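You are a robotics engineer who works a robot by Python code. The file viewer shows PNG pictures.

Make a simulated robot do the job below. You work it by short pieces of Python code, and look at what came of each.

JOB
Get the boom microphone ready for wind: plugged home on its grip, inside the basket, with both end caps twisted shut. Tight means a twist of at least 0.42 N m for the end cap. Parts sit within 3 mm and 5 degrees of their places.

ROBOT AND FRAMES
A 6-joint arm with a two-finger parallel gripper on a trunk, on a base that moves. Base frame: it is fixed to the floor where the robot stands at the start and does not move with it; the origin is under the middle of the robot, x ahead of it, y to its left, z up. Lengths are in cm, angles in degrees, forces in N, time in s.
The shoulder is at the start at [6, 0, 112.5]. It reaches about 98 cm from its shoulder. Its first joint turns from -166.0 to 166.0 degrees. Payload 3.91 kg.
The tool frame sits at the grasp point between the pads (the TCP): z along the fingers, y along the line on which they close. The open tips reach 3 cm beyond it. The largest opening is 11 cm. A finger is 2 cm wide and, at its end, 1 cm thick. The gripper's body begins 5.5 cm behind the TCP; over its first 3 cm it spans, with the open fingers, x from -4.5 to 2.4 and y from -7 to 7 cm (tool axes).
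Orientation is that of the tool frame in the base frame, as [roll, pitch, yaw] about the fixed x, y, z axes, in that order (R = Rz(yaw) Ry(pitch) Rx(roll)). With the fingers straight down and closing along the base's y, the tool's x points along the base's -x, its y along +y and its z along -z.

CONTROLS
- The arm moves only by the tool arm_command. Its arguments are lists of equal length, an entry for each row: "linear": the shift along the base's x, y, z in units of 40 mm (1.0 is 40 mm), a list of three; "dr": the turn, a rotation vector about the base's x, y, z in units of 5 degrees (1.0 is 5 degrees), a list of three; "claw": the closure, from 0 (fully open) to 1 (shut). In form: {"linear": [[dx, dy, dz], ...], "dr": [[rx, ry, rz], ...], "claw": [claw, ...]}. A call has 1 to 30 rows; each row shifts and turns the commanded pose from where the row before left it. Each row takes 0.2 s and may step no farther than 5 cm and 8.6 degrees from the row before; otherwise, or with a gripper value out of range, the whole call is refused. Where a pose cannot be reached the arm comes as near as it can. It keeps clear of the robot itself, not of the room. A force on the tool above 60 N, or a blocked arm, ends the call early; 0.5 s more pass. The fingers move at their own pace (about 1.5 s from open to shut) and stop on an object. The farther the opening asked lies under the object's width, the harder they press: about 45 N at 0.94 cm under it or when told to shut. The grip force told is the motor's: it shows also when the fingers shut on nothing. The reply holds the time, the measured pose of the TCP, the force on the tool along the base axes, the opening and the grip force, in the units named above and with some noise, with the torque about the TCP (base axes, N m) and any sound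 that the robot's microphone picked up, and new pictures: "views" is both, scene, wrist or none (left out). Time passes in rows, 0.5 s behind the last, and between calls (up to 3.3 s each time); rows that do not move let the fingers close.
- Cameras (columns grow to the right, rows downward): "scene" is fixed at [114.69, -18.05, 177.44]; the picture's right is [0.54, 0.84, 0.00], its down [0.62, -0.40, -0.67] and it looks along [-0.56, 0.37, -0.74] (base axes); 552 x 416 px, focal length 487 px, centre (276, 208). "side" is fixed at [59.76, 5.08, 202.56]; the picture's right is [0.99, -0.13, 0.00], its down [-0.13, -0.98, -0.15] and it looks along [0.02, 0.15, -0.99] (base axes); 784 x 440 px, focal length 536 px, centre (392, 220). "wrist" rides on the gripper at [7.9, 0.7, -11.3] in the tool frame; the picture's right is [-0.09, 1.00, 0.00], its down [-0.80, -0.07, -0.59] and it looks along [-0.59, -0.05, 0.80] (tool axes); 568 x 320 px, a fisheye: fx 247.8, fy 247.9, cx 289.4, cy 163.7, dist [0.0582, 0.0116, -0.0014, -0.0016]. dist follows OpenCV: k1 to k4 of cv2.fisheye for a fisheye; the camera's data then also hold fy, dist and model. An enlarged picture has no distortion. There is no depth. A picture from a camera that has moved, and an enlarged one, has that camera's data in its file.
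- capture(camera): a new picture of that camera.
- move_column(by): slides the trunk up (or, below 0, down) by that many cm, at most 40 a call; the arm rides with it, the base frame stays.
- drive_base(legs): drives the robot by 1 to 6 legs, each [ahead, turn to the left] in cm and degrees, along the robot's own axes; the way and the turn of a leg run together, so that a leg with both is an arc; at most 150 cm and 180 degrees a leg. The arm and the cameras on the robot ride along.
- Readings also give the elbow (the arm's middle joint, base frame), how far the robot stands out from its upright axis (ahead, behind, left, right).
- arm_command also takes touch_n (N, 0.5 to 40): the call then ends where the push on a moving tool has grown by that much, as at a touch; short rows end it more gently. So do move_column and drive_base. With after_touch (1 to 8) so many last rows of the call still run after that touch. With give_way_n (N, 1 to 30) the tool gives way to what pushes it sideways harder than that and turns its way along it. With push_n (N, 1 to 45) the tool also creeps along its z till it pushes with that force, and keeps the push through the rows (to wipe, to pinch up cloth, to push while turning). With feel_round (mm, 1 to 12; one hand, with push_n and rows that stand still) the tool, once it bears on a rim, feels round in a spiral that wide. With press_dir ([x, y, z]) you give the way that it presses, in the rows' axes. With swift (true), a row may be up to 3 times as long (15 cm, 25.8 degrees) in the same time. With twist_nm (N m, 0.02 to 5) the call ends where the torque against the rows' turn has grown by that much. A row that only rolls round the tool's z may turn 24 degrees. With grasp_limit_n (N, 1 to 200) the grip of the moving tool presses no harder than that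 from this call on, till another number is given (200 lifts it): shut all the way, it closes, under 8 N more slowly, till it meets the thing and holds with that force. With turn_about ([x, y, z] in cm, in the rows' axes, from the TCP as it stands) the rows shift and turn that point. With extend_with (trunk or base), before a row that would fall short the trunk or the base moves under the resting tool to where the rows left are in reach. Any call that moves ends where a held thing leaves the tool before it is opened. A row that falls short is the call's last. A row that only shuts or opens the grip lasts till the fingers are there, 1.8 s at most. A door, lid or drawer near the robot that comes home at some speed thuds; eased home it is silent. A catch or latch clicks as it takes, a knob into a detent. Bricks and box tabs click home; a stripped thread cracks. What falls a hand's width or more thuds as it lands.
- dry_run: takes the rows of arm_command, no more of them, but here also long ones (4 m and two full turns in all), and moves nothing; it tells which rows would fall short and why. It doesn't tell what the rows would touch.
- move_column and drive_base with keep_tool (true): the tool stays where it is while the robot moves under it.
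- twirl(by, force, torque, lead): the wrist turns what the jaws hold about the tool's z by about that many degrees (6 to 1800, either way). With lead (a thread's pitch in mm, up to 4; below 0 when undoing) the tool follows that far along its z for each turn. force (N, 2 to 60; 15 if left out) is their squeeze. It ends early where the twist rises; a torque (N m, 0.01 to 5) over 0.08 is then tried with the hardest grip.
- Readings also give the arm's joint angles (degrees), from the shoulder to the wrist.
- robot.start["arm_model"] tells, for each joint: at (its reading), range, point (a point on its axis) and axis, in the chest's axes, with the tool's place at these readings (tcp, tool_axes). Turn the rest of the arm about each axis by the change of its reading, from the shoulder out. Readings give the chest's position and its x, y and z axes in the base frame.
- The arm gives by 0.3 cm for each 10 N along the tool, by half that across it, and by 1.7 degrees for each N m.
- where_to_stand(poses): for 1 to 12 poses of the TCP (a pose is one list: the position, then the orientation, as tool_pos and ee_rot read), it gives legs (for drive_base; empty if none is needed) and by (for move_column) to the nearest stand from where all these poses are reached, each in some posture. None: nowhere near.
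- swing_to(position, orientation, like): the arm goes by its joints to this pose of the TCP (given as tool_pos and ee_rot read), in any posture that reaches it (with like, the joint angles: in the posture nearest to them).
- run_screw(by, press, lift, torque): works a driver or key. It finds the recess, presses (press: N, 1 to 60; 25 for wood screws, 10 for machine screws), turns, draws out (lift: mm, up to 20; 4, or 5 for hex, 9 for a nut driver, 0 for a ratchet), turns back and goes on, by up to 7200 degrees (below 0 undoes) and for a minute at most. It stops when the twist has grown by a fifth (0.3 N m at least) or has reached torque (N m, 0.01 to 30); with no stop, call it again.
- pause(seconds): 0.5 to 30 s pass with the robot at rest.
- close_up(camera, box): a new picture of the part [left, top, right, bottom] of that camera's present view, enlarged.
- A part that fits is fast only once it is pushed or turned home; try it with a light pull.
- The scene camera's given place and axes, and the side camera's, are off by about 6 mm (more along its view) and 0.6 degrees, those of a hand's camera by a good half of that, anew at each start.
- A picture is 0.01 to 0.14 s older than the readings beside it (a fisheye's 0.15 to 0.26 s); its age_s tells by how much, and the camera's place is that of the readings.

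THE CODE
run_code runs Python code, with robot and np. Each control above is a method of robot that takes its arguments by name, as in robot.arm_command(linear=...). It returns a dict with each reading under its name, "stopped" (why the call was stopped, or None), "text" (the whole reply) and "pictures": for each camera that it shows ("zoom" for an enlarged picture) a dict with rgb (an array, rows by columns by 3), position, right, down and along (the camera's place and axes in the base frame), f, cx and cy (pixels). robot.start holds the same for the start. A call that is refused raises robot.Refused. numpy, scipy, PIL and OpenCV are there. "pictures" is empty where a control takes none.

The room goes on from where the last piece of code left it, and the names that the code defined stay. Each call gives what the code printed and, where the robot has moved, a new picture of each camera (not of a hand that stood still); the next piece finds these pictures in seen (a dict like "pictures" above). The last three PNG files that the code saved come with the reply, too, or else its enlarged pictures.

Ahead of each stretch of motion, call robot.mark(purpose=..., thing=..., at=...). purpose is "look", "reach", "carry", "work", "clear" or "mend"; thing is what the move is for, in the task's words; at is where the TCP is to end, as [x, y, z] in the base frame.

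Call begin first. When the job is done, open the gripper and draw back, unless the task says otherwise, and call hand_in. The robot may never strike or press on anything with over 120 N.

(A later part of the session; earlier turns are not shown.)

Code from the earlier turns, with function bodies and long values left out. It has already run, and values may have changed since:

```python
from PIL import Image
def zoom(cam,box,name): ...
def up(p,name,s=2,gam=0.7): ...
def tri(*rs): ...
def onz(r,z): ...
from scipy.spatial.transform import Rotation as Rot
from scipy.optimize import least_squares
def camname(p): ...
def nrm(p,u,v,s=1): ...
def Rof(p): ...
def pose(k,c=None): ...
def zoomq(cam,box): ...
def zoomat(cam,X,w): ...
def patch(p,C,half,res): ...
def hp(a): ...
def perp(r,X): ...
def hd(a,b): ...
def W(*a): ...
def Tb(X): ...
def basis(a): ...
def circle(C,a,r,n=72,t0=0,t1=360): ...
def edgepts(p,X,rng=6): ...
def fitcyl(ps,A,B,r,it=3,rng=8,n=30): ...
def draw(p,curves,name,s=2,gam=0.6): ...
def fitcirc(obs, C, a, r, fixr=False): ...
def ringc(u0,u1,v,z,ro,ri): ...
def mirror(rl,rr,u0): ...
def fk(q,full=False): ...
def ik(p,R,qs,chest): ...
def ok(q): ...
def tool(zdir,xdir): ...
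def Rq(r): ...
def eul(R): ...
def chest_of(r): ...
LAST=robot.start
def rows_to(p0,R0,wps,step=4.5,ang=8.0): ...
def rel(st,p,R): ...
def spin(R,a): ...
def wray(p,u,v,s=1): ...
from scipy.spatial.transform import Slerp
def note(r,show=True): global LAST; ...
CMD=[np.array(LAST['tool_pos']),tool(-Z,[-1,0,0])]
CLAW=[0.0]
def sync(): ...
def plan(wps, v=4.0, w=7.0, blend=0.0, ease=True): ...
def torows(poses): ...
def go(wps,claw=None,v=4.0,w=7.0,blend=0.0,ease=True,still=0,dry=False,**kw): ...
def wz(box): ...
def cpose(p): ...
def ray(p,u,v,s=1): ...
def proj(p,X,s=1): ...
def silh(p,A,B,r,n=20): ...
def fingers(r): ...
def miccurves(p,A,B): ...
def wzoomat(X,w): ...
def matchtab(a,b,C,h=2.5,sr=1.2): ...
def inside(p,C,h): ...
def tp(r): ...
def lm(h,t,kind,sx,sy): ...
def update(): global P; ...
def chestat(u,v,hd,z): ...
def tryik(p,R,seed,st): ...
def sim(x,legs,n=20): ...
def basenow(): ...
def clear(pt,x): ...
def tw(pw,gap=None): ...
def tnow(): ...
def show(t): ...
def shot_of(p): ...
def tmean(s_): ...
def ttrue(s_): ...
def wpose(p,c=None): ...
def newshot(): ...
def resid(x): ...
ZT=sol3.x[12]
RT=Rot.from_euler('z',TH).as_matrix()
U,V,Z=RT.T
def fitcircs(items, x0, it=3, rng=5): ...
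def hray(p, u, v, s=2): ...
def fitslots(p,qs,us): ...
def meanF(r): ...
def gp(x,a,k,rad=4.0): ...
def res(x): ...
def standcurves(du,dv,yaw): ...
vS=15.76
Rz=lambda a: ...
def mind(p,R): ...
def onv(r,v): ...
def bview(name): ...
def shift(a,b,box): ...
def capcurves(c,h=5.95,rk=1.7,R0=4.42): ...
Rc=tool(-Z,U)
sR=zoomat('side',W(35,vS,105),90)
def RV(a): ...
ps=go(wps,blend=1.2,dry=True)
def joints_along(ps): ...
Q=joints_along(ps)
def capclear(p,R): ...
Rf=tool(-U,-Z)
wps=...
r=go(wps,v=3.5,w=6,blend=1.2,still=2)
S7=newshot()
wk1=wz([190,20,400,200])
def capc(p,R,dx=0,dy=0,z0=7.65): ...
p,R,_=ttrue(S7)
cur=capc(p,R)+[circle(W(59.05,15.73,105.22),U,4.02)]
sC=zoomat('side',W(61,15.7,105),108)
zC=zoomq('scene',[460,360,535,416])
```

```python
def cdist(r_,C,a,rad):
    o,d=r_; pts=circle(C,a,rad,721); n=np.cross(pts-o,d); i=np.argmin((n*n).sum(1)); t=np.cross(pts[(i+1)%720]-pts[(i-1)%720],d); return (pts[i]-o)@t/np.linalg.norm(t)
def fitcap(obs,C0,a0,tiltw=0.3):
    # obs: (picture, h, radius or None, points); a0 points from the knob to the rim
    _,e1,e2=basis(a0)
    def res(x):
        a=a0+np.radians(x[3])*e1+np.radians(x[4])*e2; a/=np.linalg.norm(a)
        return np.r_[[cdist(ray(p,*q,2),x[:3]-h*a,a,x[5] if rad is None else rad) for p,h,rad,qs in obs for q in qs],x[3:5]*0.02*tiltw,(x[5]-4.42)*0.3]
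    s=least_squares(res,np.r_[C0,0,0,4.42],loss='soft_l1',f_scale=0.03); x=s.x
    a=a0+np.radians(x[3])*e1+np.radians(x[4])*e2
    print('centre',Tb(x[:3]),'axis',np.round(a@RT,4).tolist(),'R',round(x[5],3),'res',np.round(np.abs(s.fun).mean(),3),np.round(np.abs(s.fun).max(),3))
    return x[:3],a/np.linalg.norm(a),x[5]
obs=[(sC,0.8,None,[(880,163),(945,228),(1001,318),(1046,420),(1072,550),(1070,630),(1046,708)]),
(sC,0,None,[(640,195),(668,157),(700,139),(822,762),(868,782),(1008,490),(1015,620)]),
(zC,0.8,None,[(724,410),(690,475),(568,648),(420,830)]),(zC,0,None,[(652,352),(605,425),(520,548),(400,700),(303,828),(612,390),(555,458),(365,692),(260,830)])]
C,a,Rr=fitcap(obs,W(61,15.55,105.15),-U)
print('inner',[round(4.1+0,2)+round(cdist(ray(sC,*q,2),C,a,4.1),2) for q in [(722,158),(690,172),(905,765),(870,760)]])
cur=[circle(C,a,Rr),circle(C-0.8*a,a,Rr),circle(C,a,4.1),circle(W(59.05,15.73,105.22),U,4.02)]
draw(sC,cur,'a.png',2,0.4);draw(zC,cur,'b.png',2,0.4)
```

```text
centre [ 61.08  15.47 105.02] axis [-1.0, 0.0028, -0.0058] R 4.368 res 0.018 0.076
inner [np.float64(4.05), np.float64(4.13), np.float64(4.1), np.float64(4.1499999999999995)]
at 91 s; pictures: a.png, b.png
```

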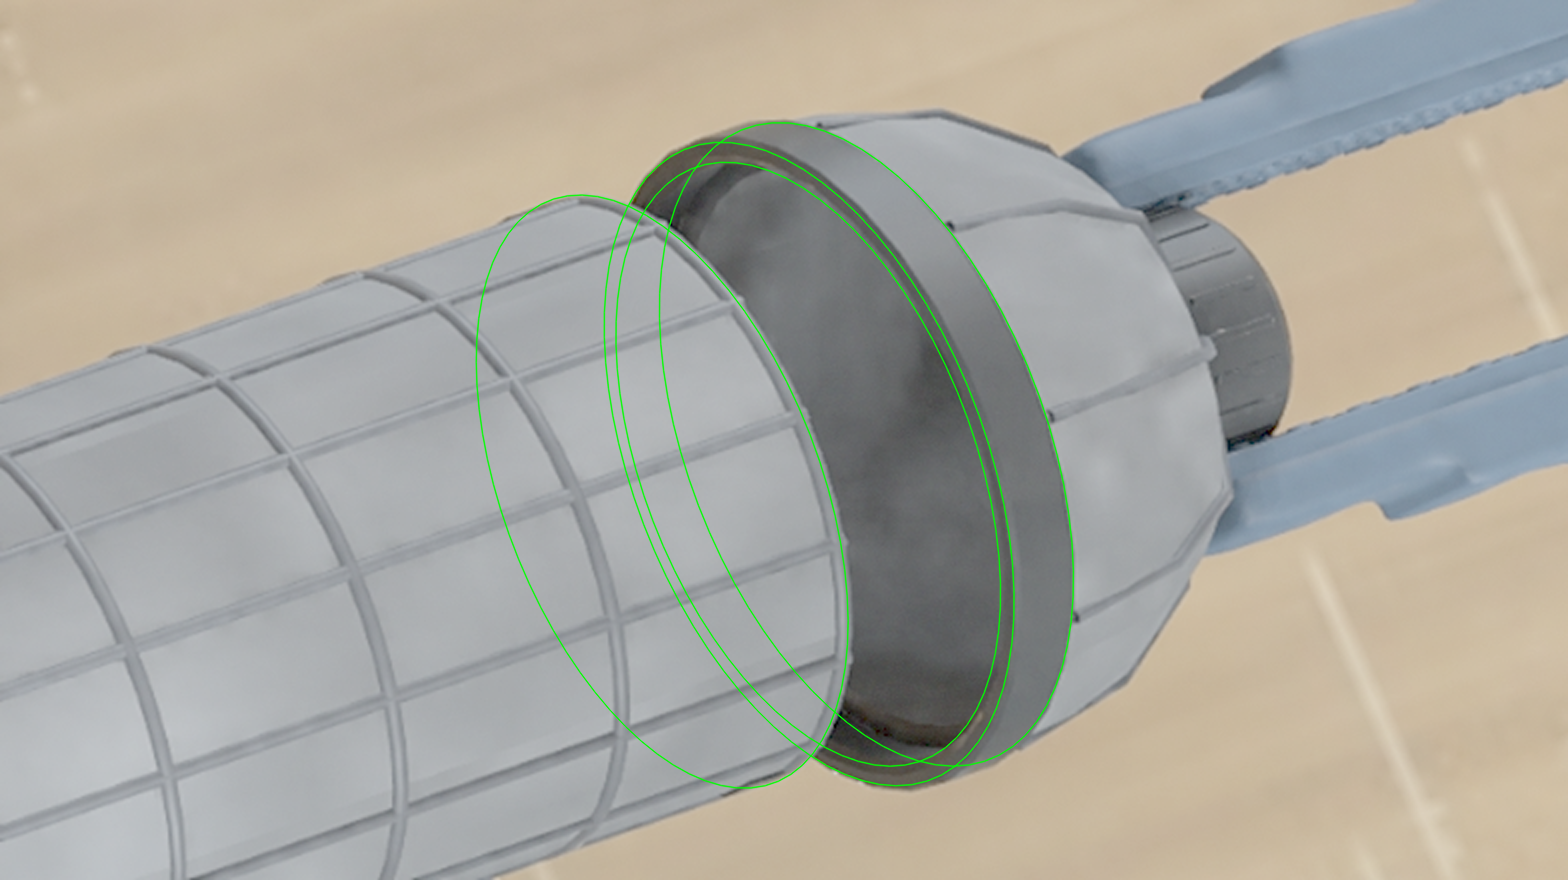

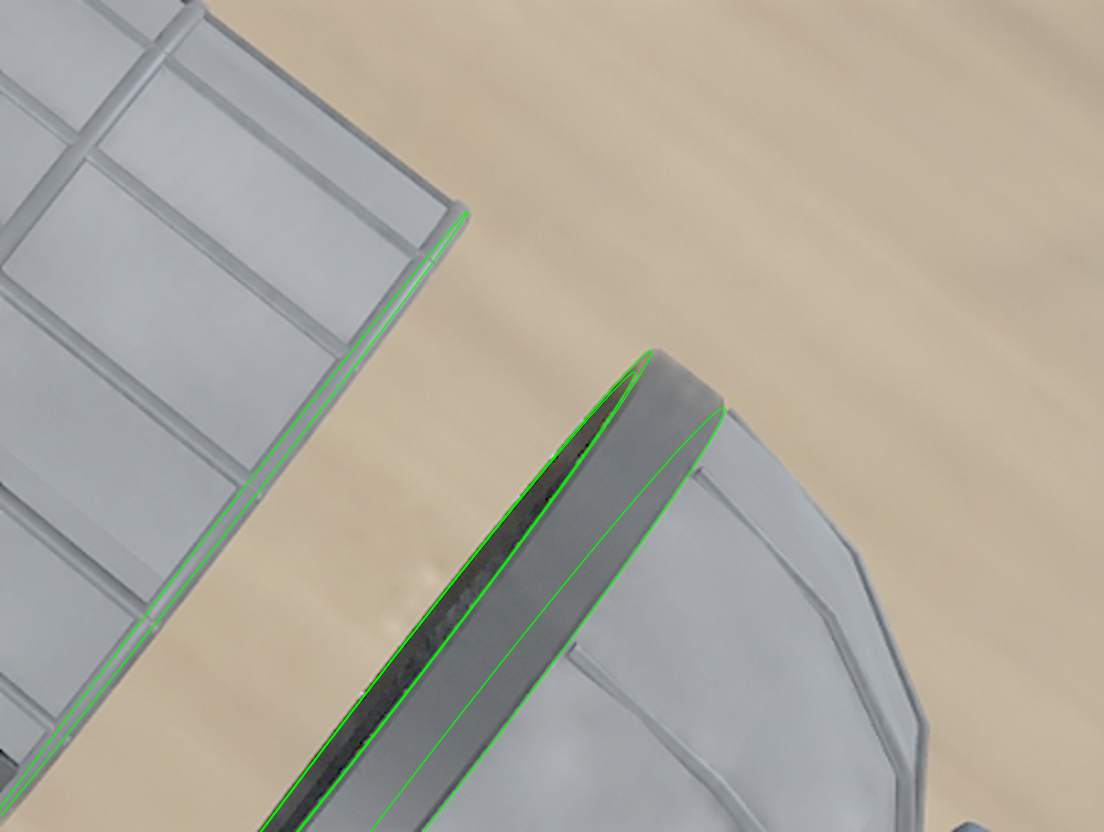

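```python
robot.mark(purpose='work',thing='front end cap',at=W(65.9,15.73,105.24).tolist())
r=go([(W(67.6,15.93,105.52),Rf),(W(65.2,15.93,105.52),Rf)],v=0.22,ease=False,still=2,touch_n=4)
print(meanF(r)); show(tnow())
sC2=zoomat('side',W(61,15.7,105),108); zC2=zoomq('scene',[450,360,525,416])
cur=[circle(W(59.05,15.73,105.22),U,4.02)]
draw(sC2,cur,'a.png',2,0.4);draw(zC2,cur,'b.png',2,0.4)
```

```text
t 94.3 stop stopped in row 16: the force on the tool changed by as much as was asked; the commanded pose now lies on the row's line, as far along as the tool got | T [ 65.9   15.85 105.41] x [0.0, -0.002, -1.0] z [-1.0, -0.001, -0.0] 
  F [ 0.88 -0.69  0.4 ] M [-0.   -0.07  0.06] gap 3.26 grip 45.0 q [46.9, 55.0, 0.0, 102.1, 48.3, 105.6, -163.0] chest z 118.28
  > joints allow a turn about the tool's z of: [330.0, -10.0]
  > stopped in row 16: the force on the tool changed by as much as was asked; the commanded pose now lies on the row's line, as far along as the tool got
None
  cam-derived T [ 65.71  15.83 105.48] x [0.0012, -0.0021, -1.0] z [-1.0, 0.0003, -0.0012]
at 94 s; pictures: scene, wrist, side, a.png, b.png
```

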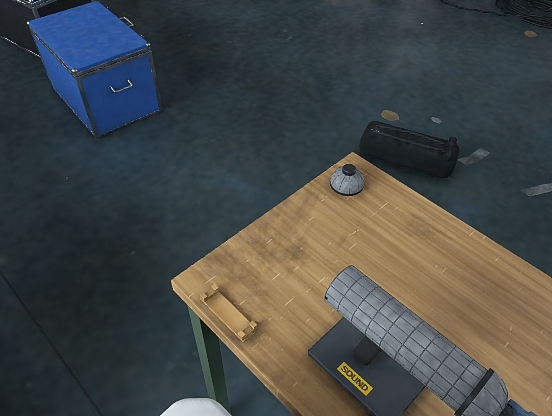

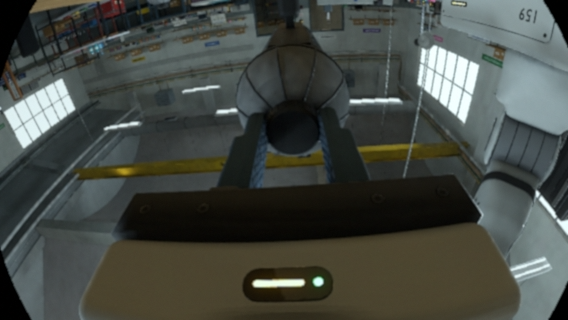

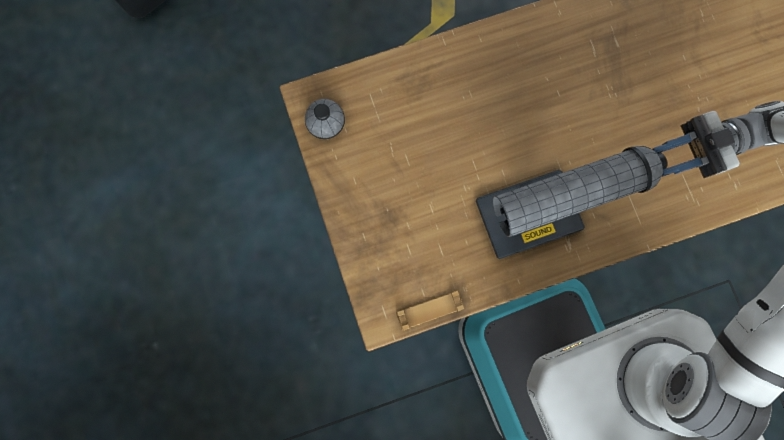

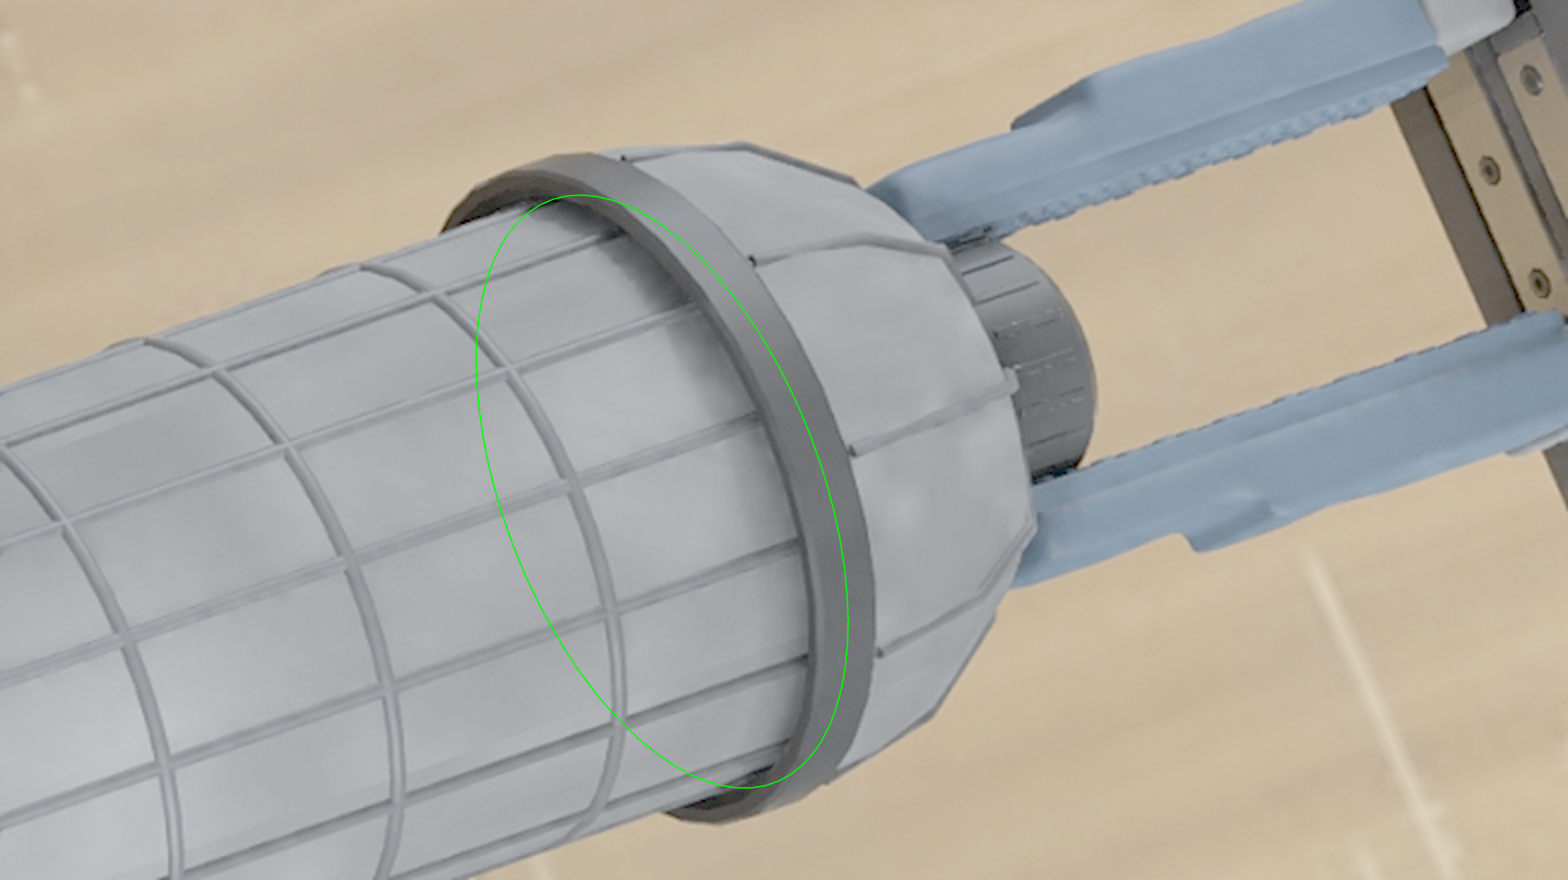

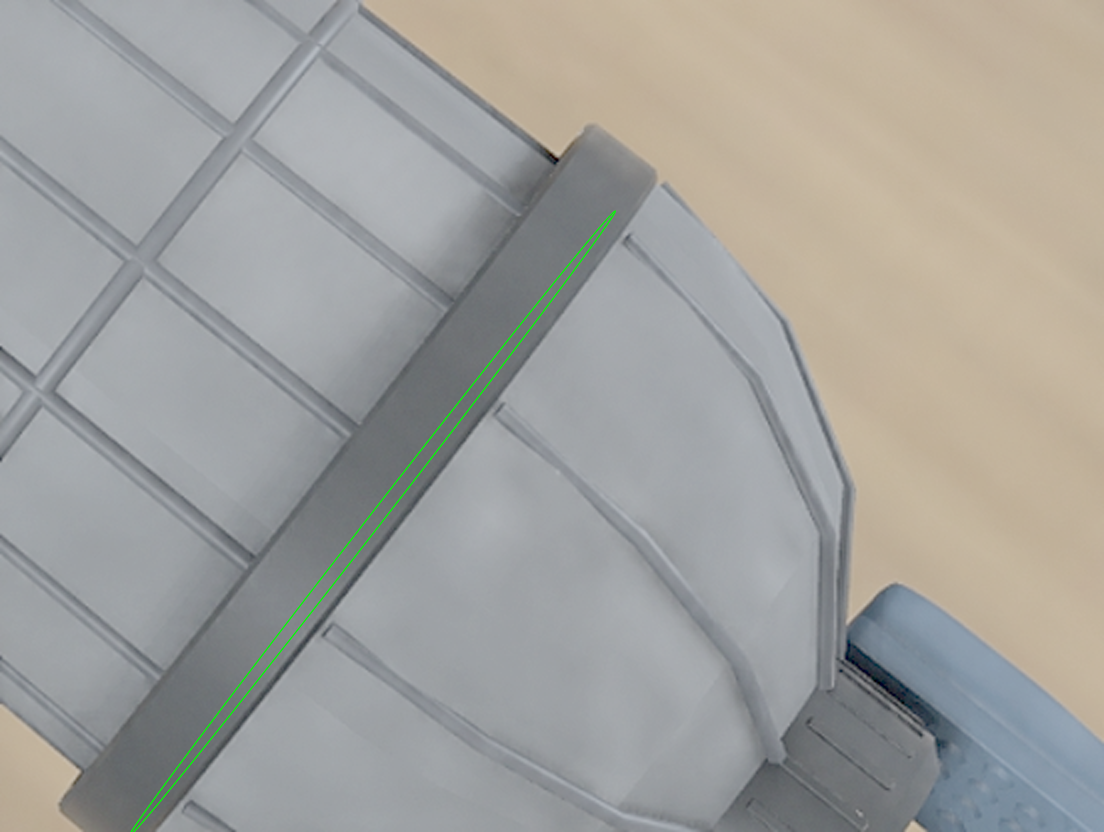

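```python
def twist(deg,per,axis,still=0,**kw):
    n=int(round(abs(deg)/per)); D=[(axis*np.sign(deg)*per/5).tolist()]*n+[[0,0,0]]*still
    r=note(robot.arm_command(linear=[[0,0,0]]*len(D),dr=D,claw=[CLAW[0]]*len(D),**kw)); print('  twist torque',round(float(np.array(r['moment'])@axis),3),'J7',r['joint angles'][6]); return r
r=twist(100,5,-U,push_n=4,twist_nm=0.15)
sC3=zoomat('side',W(61,15.7,105),108); zC3=zoomq('scene',[450,360,525,416])
draw(sC3,cur,'a.png',2,0.4);draw(zC3,cur,'b.png',2,0.4)
```

```text
t 96.9 stop stopped in row 10: the torque grew by the amount asked; the commanded pose is now the measured one | T [ 65.87  15.87 105.43] x [0.0, -0.687, -0.727] z [-1.0, -0.002, 0.001] 
  F [-0.02 -2.14 -0.6 ] M [-0.1  -0.02  0.1 ] gap 3.26 grip 45.2 q [46.9, 55.0, 0.0, 102.1, 48.3, 105.7, -119.8] chest z 118.27
  > joints allow a turn about the tool's z of: [290.0, -50.0]
  > stopped in row 10: the torque grew by the amount asked; the commanded pose is now the measured one
  twist torque 0.096 J7 -119.8
at 97 s; pictures: scene, wrist, side, a.png, b.png
```

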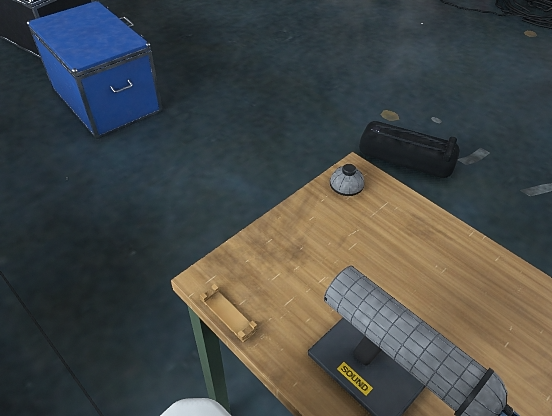

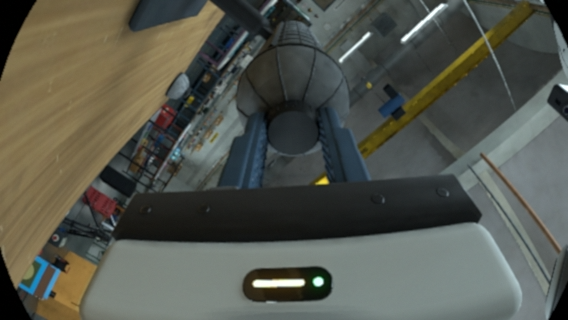

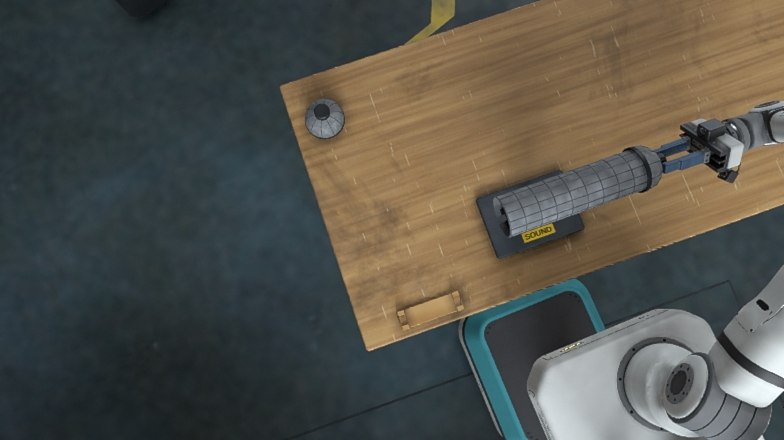

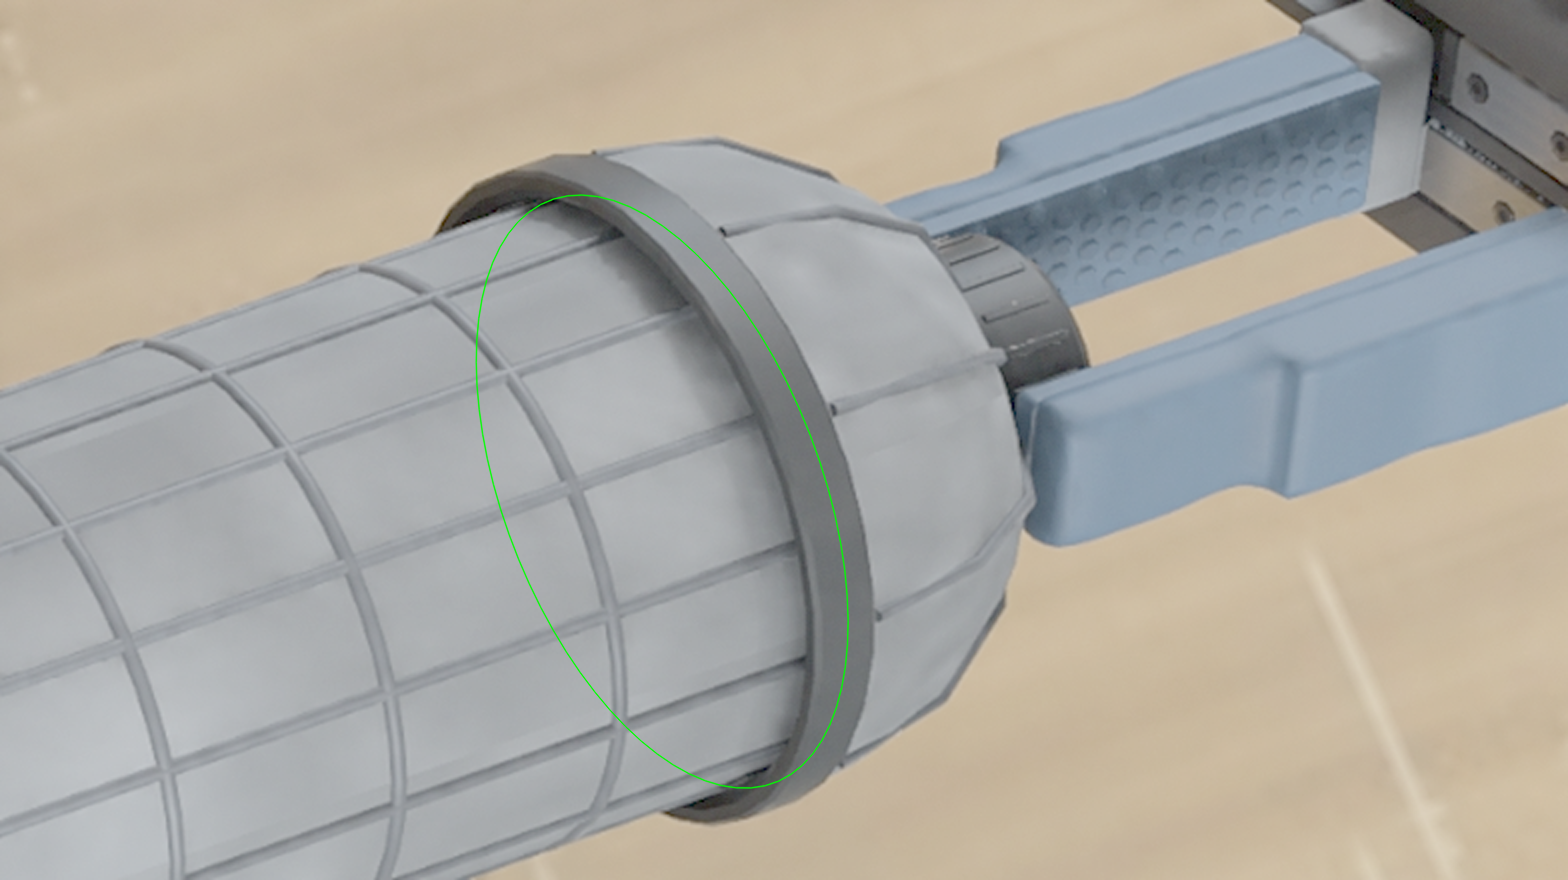

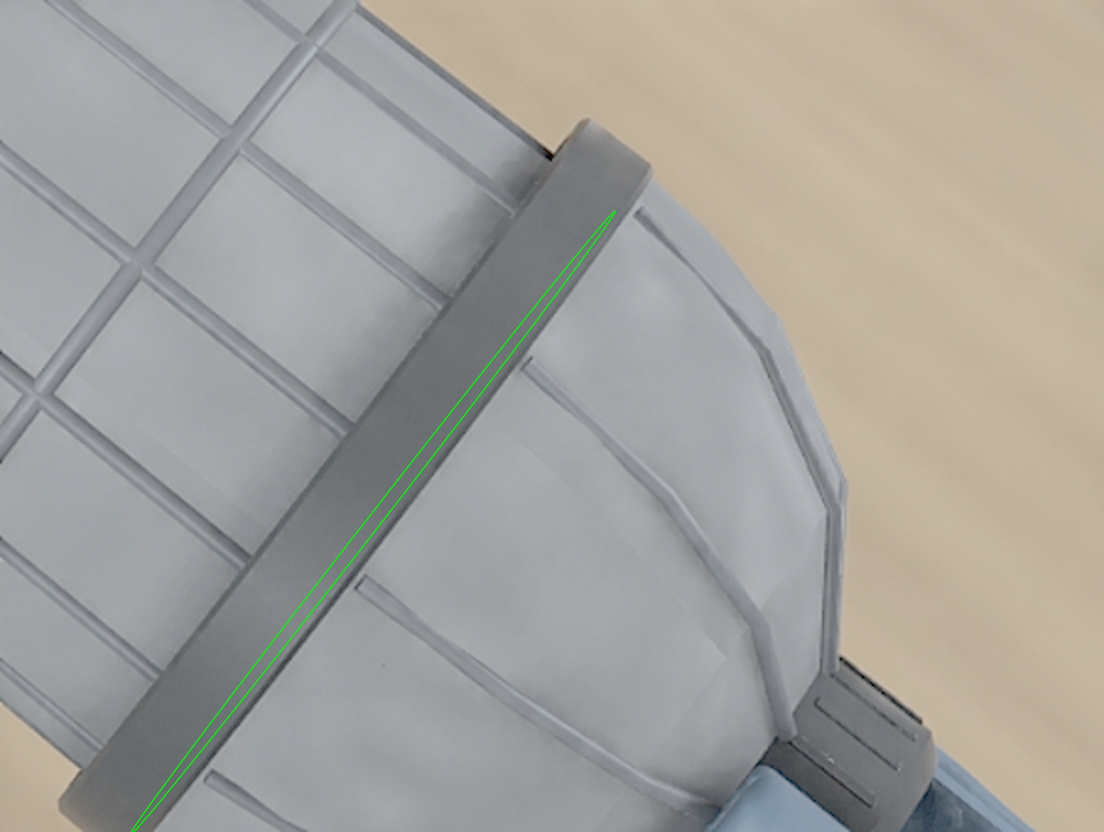

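```python
D=[(-U*2/5).tolist()]*25; L=[(-V*0.03/4).tolist()]*3+[[0,0,0]]*22
r=note(robot.arm_command(linear=L,dr=D,claw=[1]*25,push_n=2,twist_nm=0.45)); print('J7',r['joint angles'][6])
sC4=zoomat('side',W(61,15.7,105),108); zC4=zoomq('scene',[450,360,525,416]); wk2=wz([190,20,400,200])
draw(zC4,cur,'b.png',2,0.4); Image.fromarray(np.hstack([(255*(w_['rgb'][100:450,100:450]/255.)**.6).astype(np.uint8) for w_ in (wk1,wk2)])).resize((1400,700)).save('a.png')
```

```text
t 101.8 stop stopped in row 13: the torque grew by the amount asked; the commanded pose is now the measured one | T [ 65.85  15.86 105.46] x [-0.007, -0.898, -0.44] z [-1.0, 0.006, 0.005] 
  F [0.12 0.59 1.  ] M [ 0.03  0.08 -0.01] gap 3.26 grip 45.4 q [47.0, 55.0, 0.0, 102.4, 48.6, 105.7, -99.4] chest z 118.28
  > joints allow a turn about the tool's z of: [270.0, -70.0]
  > stopped in row 13: the torque grew by the amount asked; the commanded pose is now the measured one
J7 -99.4
at 102 s; pictures: scene, wrist, side, b.png, a.png
```

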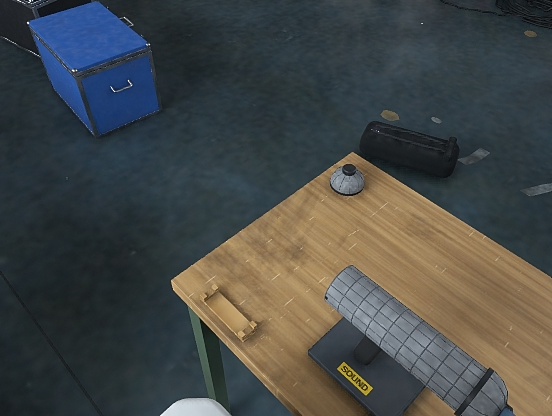

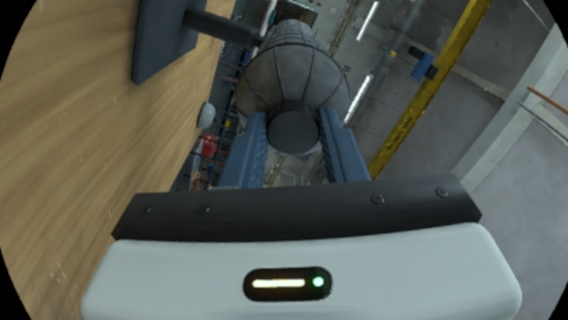

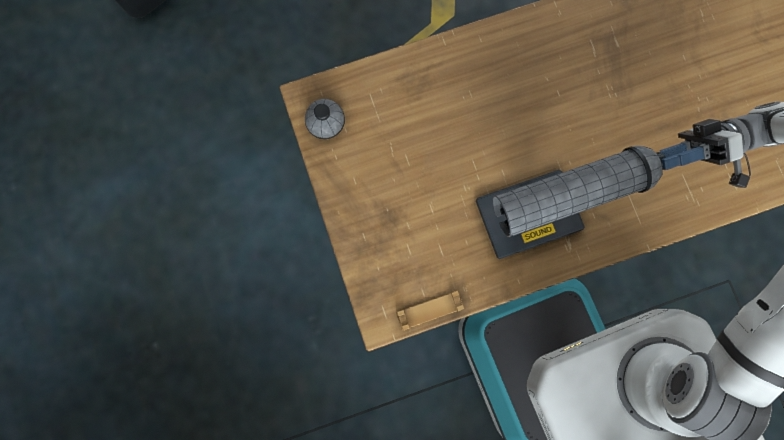

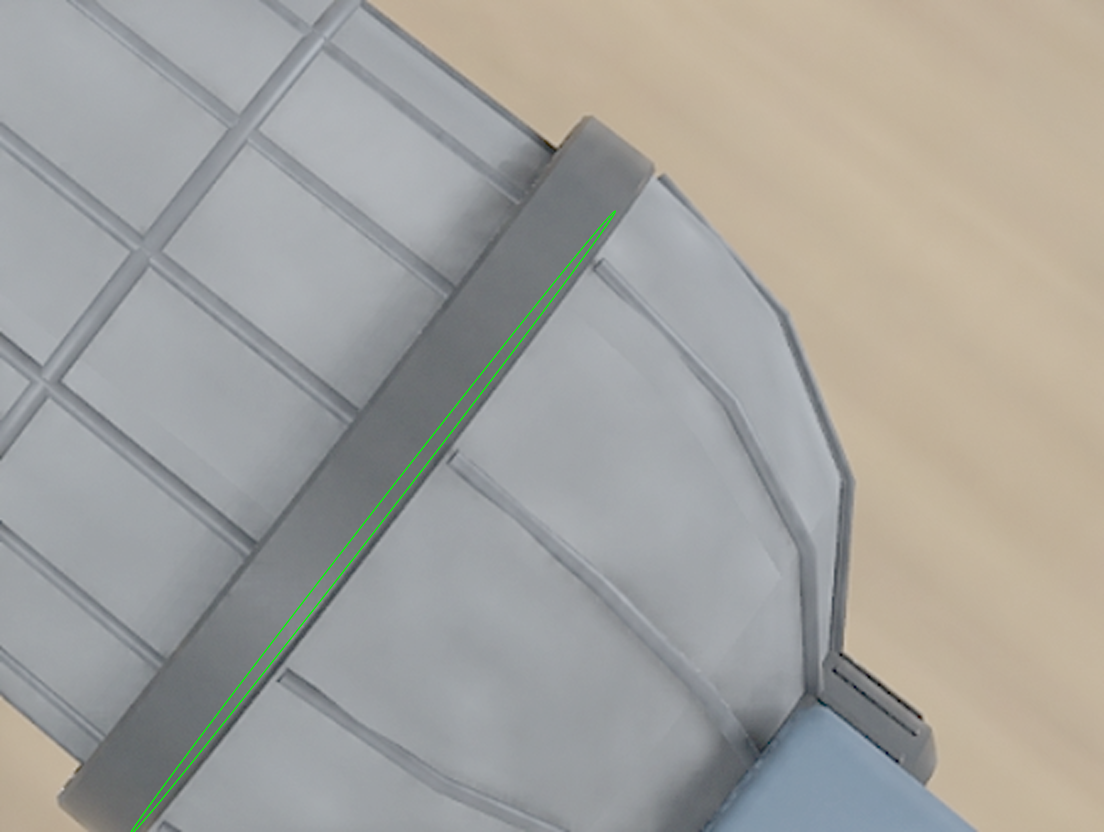

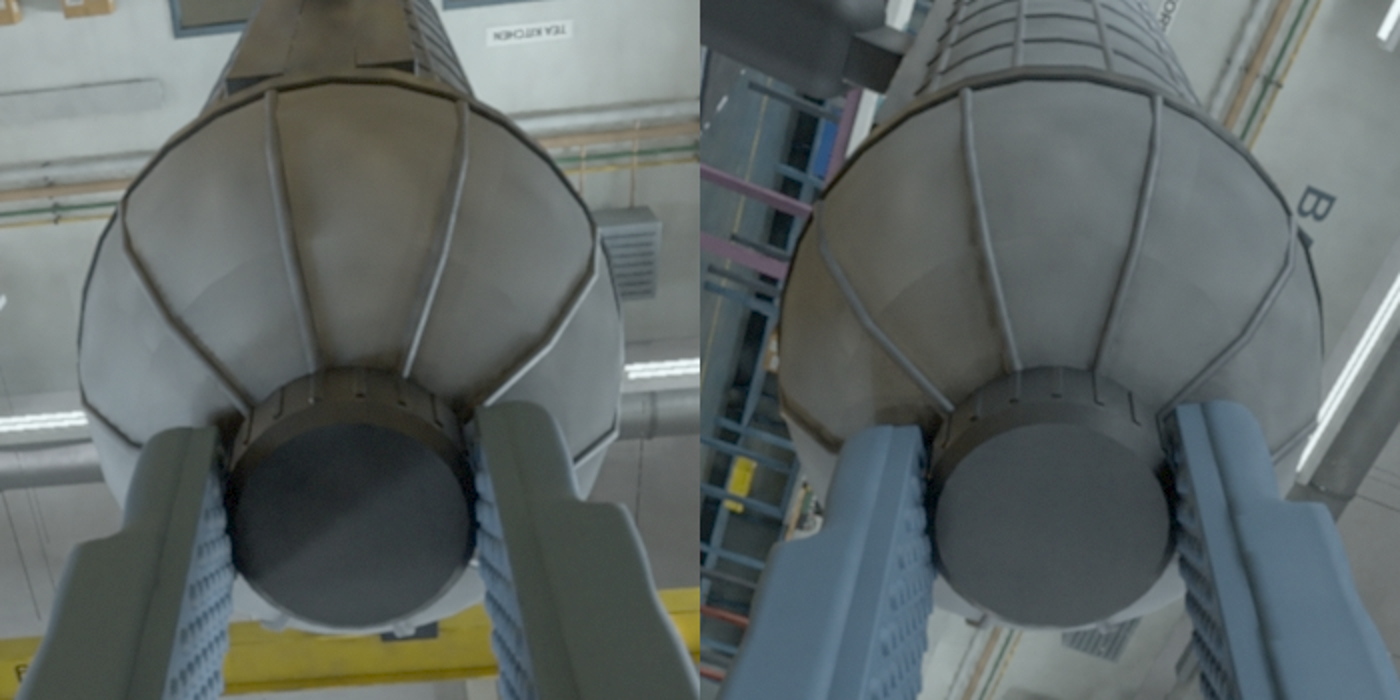

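```python
def snug(axis,target=0.55,step=1.5,nmax=8):
    for i in range(nmax):
        D=[(axis*step/2/5).tolist()]*2
        r=note(robot.arm_command(linear=[[0,0,0]]*2,dr=D,claw=[1]*2,twist_nm=0.8),show=False)
        m=-float(np.array(r['moment'])@axis); print(i,'J7',r['joint angles'][6],'torque',round(m,2),'F',np.array(r['wrist_force'])@RT,r['stopped'],[l for l in r['text'].split('\n') if 'heard' in l])
        if m>=target or r['stopped']: break
    return r
r=snug(-U)
zC5=zoomq('scene',[450,360,525,416]); wk3=wz([190,20,400,200])
draw(zC5,cur,'b.png',2,0.4); Image.fromarray(np.hstack([(255*(w_['rgb'][100:450,100:450]/255.)**.6).astype(np.uint8) for w_ in (wk1,wk3)])).resize((1400,700)).save('a.png')
```

```text
0 J7 -98.5 torque 0.33 F [ 0.06 -0.22  1.1 ] None []
1 J7 -96.9 torque 0.6 F [-0.76  2.81  0.9 ] None []
at 103 s; pictures: scene, wrist, side, b.png, a.png
```

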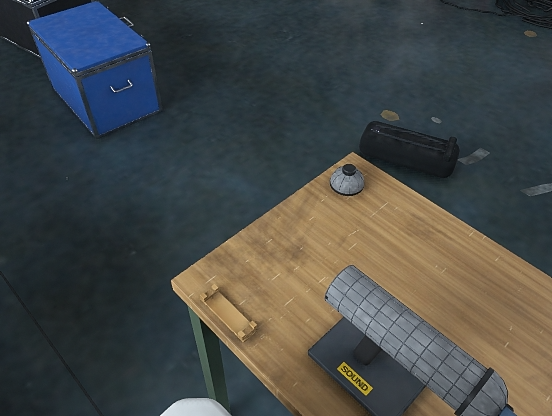

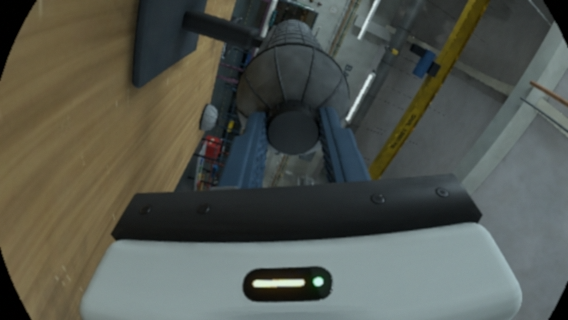

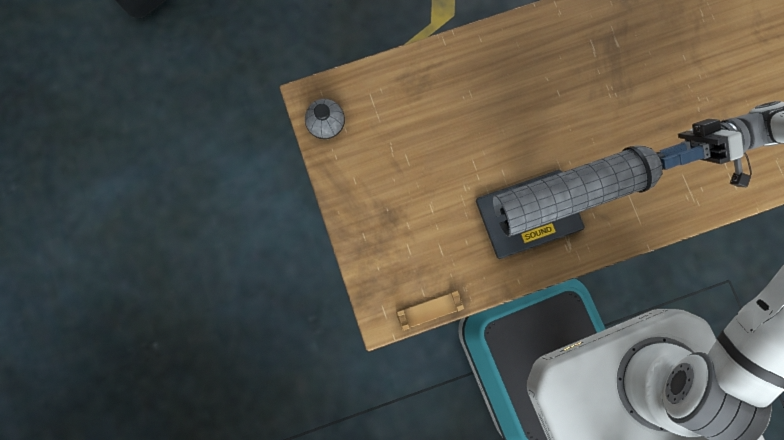

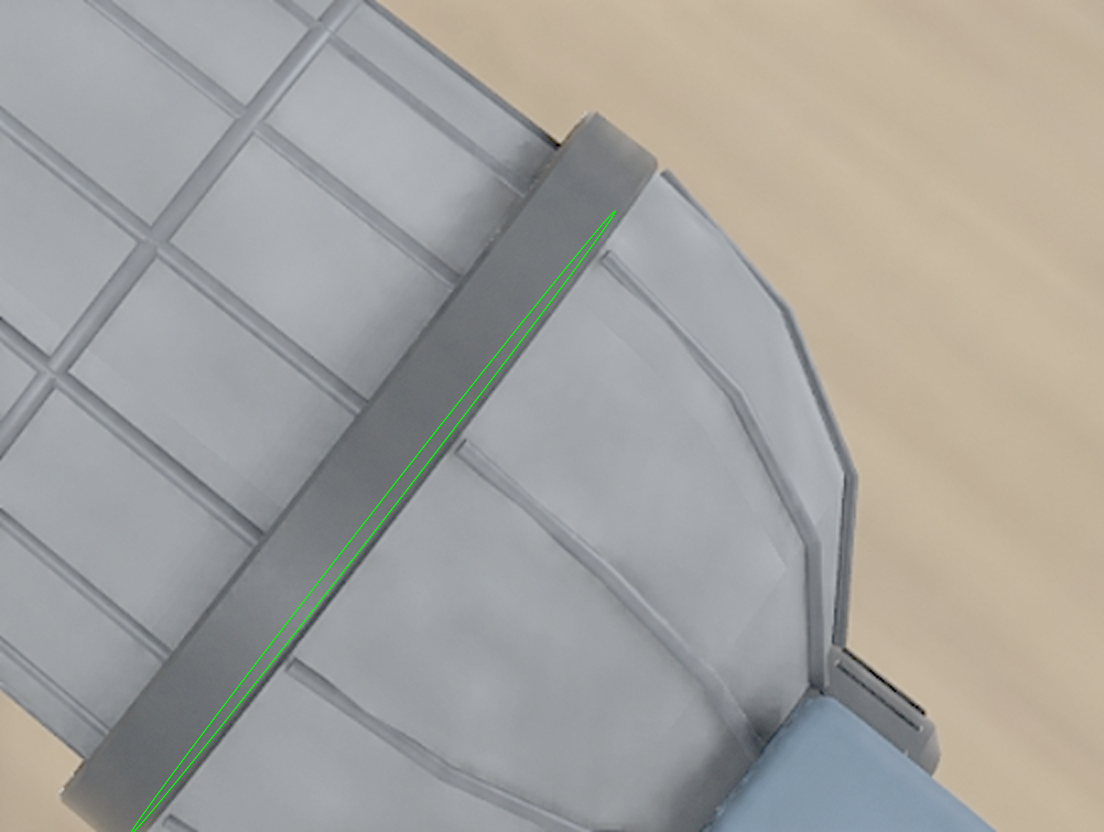

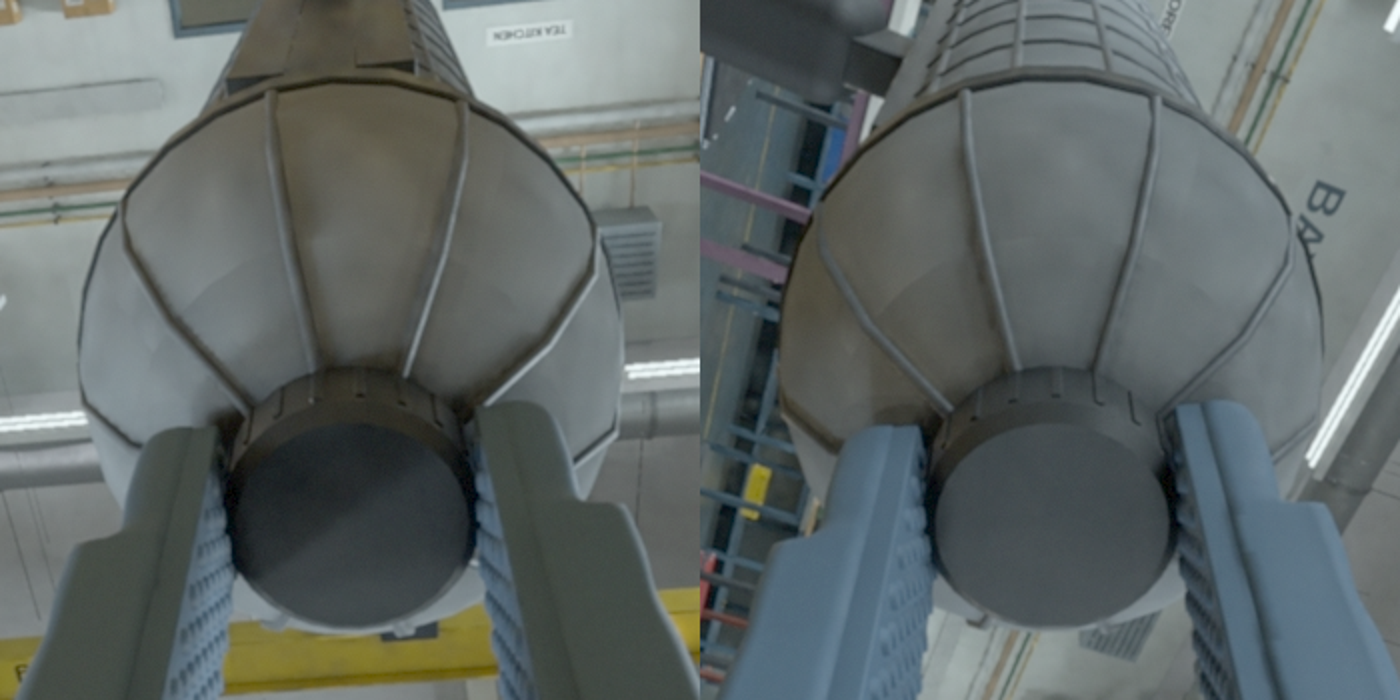

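```python
x0=basenow(); print(x0)
def segd(a,b,c,d):
    s=np.linspace(0,1,40)[:,None]; return np.linalg.norm((a+s*(b-a))[:,None]-(c+s*(d-c))[None],axis=2).min()
for d_,a_ in [(10,30),(10,40),(12,45),(14,50),(16,60),(18,70),(12,60),(8,50),(20,75)]:
    x=sim(x0,[[d_,a_]])[-1]; st=(x[0],x[1],x[2],118.28); ch=chestat(*st)
    a=tryik(W(6.9,50.4,99.5),tool(-Z,U),[10,70,0,40,0,70,-70],st)
    q=tryik(W(22,15.73,105.3),tool(U,Z),[-10,55,0,100,-40,105,-15],st)
    _,_,pts=fk(q,True); pts=[ch[0]+ch[1]@p_ for p_ in pts]; sh,el,wr=pts[1],pts[2],pts[4]
    cl=[]
    for cam in ('side','scene'):
        o,_=pose(cam); cl.append([round(min(segd(o,t_,sh,el),segd(o,t_,el,wr)),1) for t_ in (W(31,11.3,105),W(31,20.1,105))])
    h=np.radians(x[2]); fr=x[:2]+18*np.array([np.cos(h),np.sin(h)])-13*np.array([-np.sin(h),np.cos(h)])
    print(d_,a_,x,'cap1 elbow',np.round(a[3]),'rear q',np.round(q),'sight',np.array(cl).ravel(),'leg',round(min(clear((7,2.5),x),clear((7,7),x)),1),'chest',fr)
```

```text
[ 49.88 -27.86  92.87]
10 30 [ 46.84 -18.45 122.87] cap1 elbow 47.0 rear q [-22.  54.   0. 105. -36. 107. -12.] sight [ 8.  12.2  8.7 13.2] leg 12.9 chest [47.99  3.73]
10 40 [ 46.07 -18.83 132.87] cap1 elbow 46.0 rear q [-10.  54.   0. 107. -38. 106. -12.] sight [ 8.7 12.6 10.1 14.4] leg 15.9 chest [43.35  3.21]
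12 45 [ 44.86 -17.29 137.87] cap1 elbow 54.0 rear q [ -5.  53.   0. 110. -38. 104. -10.] sight [ 8.7 12.7 10.2 14.6] leg 15.1 chest [40.23  4.42]
14 50 [ 43.54 -15.87 142.87] cap1 elbow 61.0 rear q [ -0.  52.   0. 114. -38. 102.  -9.] sight [ 8.9 12.8 10.5 14.9] leg 13.9 chest [37.03  5.36]
16 60 [ 41.58 -15.02 152.87] cap1 elbow 64.0 rear q [ 12.  51.   0. 117. -39.  99.  -8.] sight [ 9.7 13.4 11.9 16.3] leg 12.5 chest [31.49  4.75]
18 70 [ 39.5  -14.52 162.87] cap1 elbow 66.0 rear q [ 24.  50.   0. 120. -42.  97.  -6.] sight [10.6 14.1 13.6 17.9] leg 9.8 chest [26.12  3.21]
12 60 [ 43.65 -18.23 152.87] cap1 elbow 50.0 rear q [ 13.  53.   0. 111. -42. 103. -11.] sight [10.  13.5 12.6 16.8] leg 15.8 chest [33.56  1.54]
8 50 [ 46.25 -21.01 142.87] cap1 elbow 32.0 rear q [  3.  55.   0. 104. -42. 106. -14.] sight [ 9.7 13.6 12.  16.1] leg 19.2 chest [39.75  0.22]
20 75 [ 37.82 -13.68 167.87] cap1 elbow 69.0 rear q [ 31.  49.   0. 123. -43.  96.  -5.] sight [11.2 14.6 14.5 18.7] leg 7.2 chest [22.96  2.81]
at 103 s; pictures: none, as the robot has not moved
```

```python
sync(); R0_=CMD[1].copy(); p0_=CMD[0].copy()
x1=sim(x0,[[12,55]])[-1]; ST2=(x1[0],x1[1],x1[2],118.28)
pc,Rc2=rel(ST2,W(11,43,113),Rc); print(Tb(pc),np.round(RT.T@Rc2,2))
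wps=[(p0_+3.2*U,R0_),(p0_+7*U+7*Z+3*V,Slerp([0,1],Rot.from_matrix([R0_,Rc2]))(0.25).as_matrix()),(pc,Rc2)]
ps=go(wps,blend=0.8,dry=True); print(np.round(joints_along(ps)[::2]))
def tipclear(p,R,g=5.5):
    pts=np.array([p+R@np.array([x_,y_,z_]) for x_ in (-1,1) for y_ in (-g/2-1,-g/2,g/2,g/2+1) for z_ in (3,0)]); t=Tb(pts); return round(t[:,0].min(),1),round(t[:,2].min(),1)
print([tuple(map(float,tipclear(*q))) for q in ps])
robot.mark(purpose='clear',thing='front end cap',at=pc.tolist())
r=note(robot.arm_command(linear=[[0,0,0]],dr=[[0,0,0]],claw=[0.5])); CLAW[0]=0.5
r=go(wps,blend=0.8)
zC6=zoomq('scene',[450,360,525,416]); sC6=zoomat('side',W(61,15.7,105),108); sR2=zoomat('side',W(35,vS,105),90)
draw(zC6,cur,'a.png',2,0.4); draw(sC6,cur,'b.png',2,0.4); up(sR2,'c.png',2,0.5)
print('rear rim shift',shift(sR,sR2,(230,120,420,330)))
```

```text
[ 80.81  34.13 112.99] [[ 0.57 -0.82  0.  ]
 [-0.82 -0.57 -0.  ]
 [ 0.   -0.   -1.  ]]
16 rows: every row is in reach
[[ 48.  56.   0. 100.  48. 107. -96.]
 [ 49.  51.   0.  96.  44. 105. -92.]
 [ 48.  45.   0.  92.  40. 101. -87.]
 [ 46.  43.   0.  87.  35.  94. -84.]
 [ 43.  41.   0.  83.  29.  87. -80.]
 [ 40.  41.   0.  79.  21.  80. -76.]
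 [ 36.  40.   0.  77.  12.  72. -71.]
 [ 33.  41.   0.  75.   3.  66. -66.]]
[(64.5, 101.7), (66.1, 102.5), (67.0, 104.1), (67.8, 106.0), (68.6, 107.4), (69.2, 107.8), (69.8, 107.8), (70.4, 107.8), (71.2, 107.9), (72.0, 108.1), (72.8, 108.4), (73.8, 108.7), (74.7, 109.0), (75.8, 109.4), (76.7, 109.8), (77.2, 110.0)]
t 103.7 stop None | T [ 65.89  15.84 105.62] x [-0.006, -0.918, -0.396] z [-1.0, 0.006, 0.002] 
  F [-0.26 -0.76  0.2 ] M [0. 0. 0.] gap 5.53 grip 0.0 q [47.0, 55.0, 0.0, 102.2, 48.5, 105.6, -96.4] chest z 118.28
  > mean force: [-0.84, 0.64, 0.55]
  > joints allow a turn about the tool's z of: [260.0, -70.0]
t 107.4 stop None | T [ 80.5  34.1 113. ] x [0.566, -0.825, 0.0] z [0.001, 0.001, -1.0] 
  F [ 0.71 -0.04  0.5 ] M [ 0.05 -0.03 -0.01] gap 5.53 grip 0.0 q [31.7, 40.8, 0.0, 74.6, -0.1, 64.4, -63.2] chest z 118.28
  > joints allow a turn about the tool's z of: [230.0, -110.0]
rear rim shift [-0.02 -0.06]
at 107 s; pictures: scene, wrist, side, a.png, b.png, c.png
```

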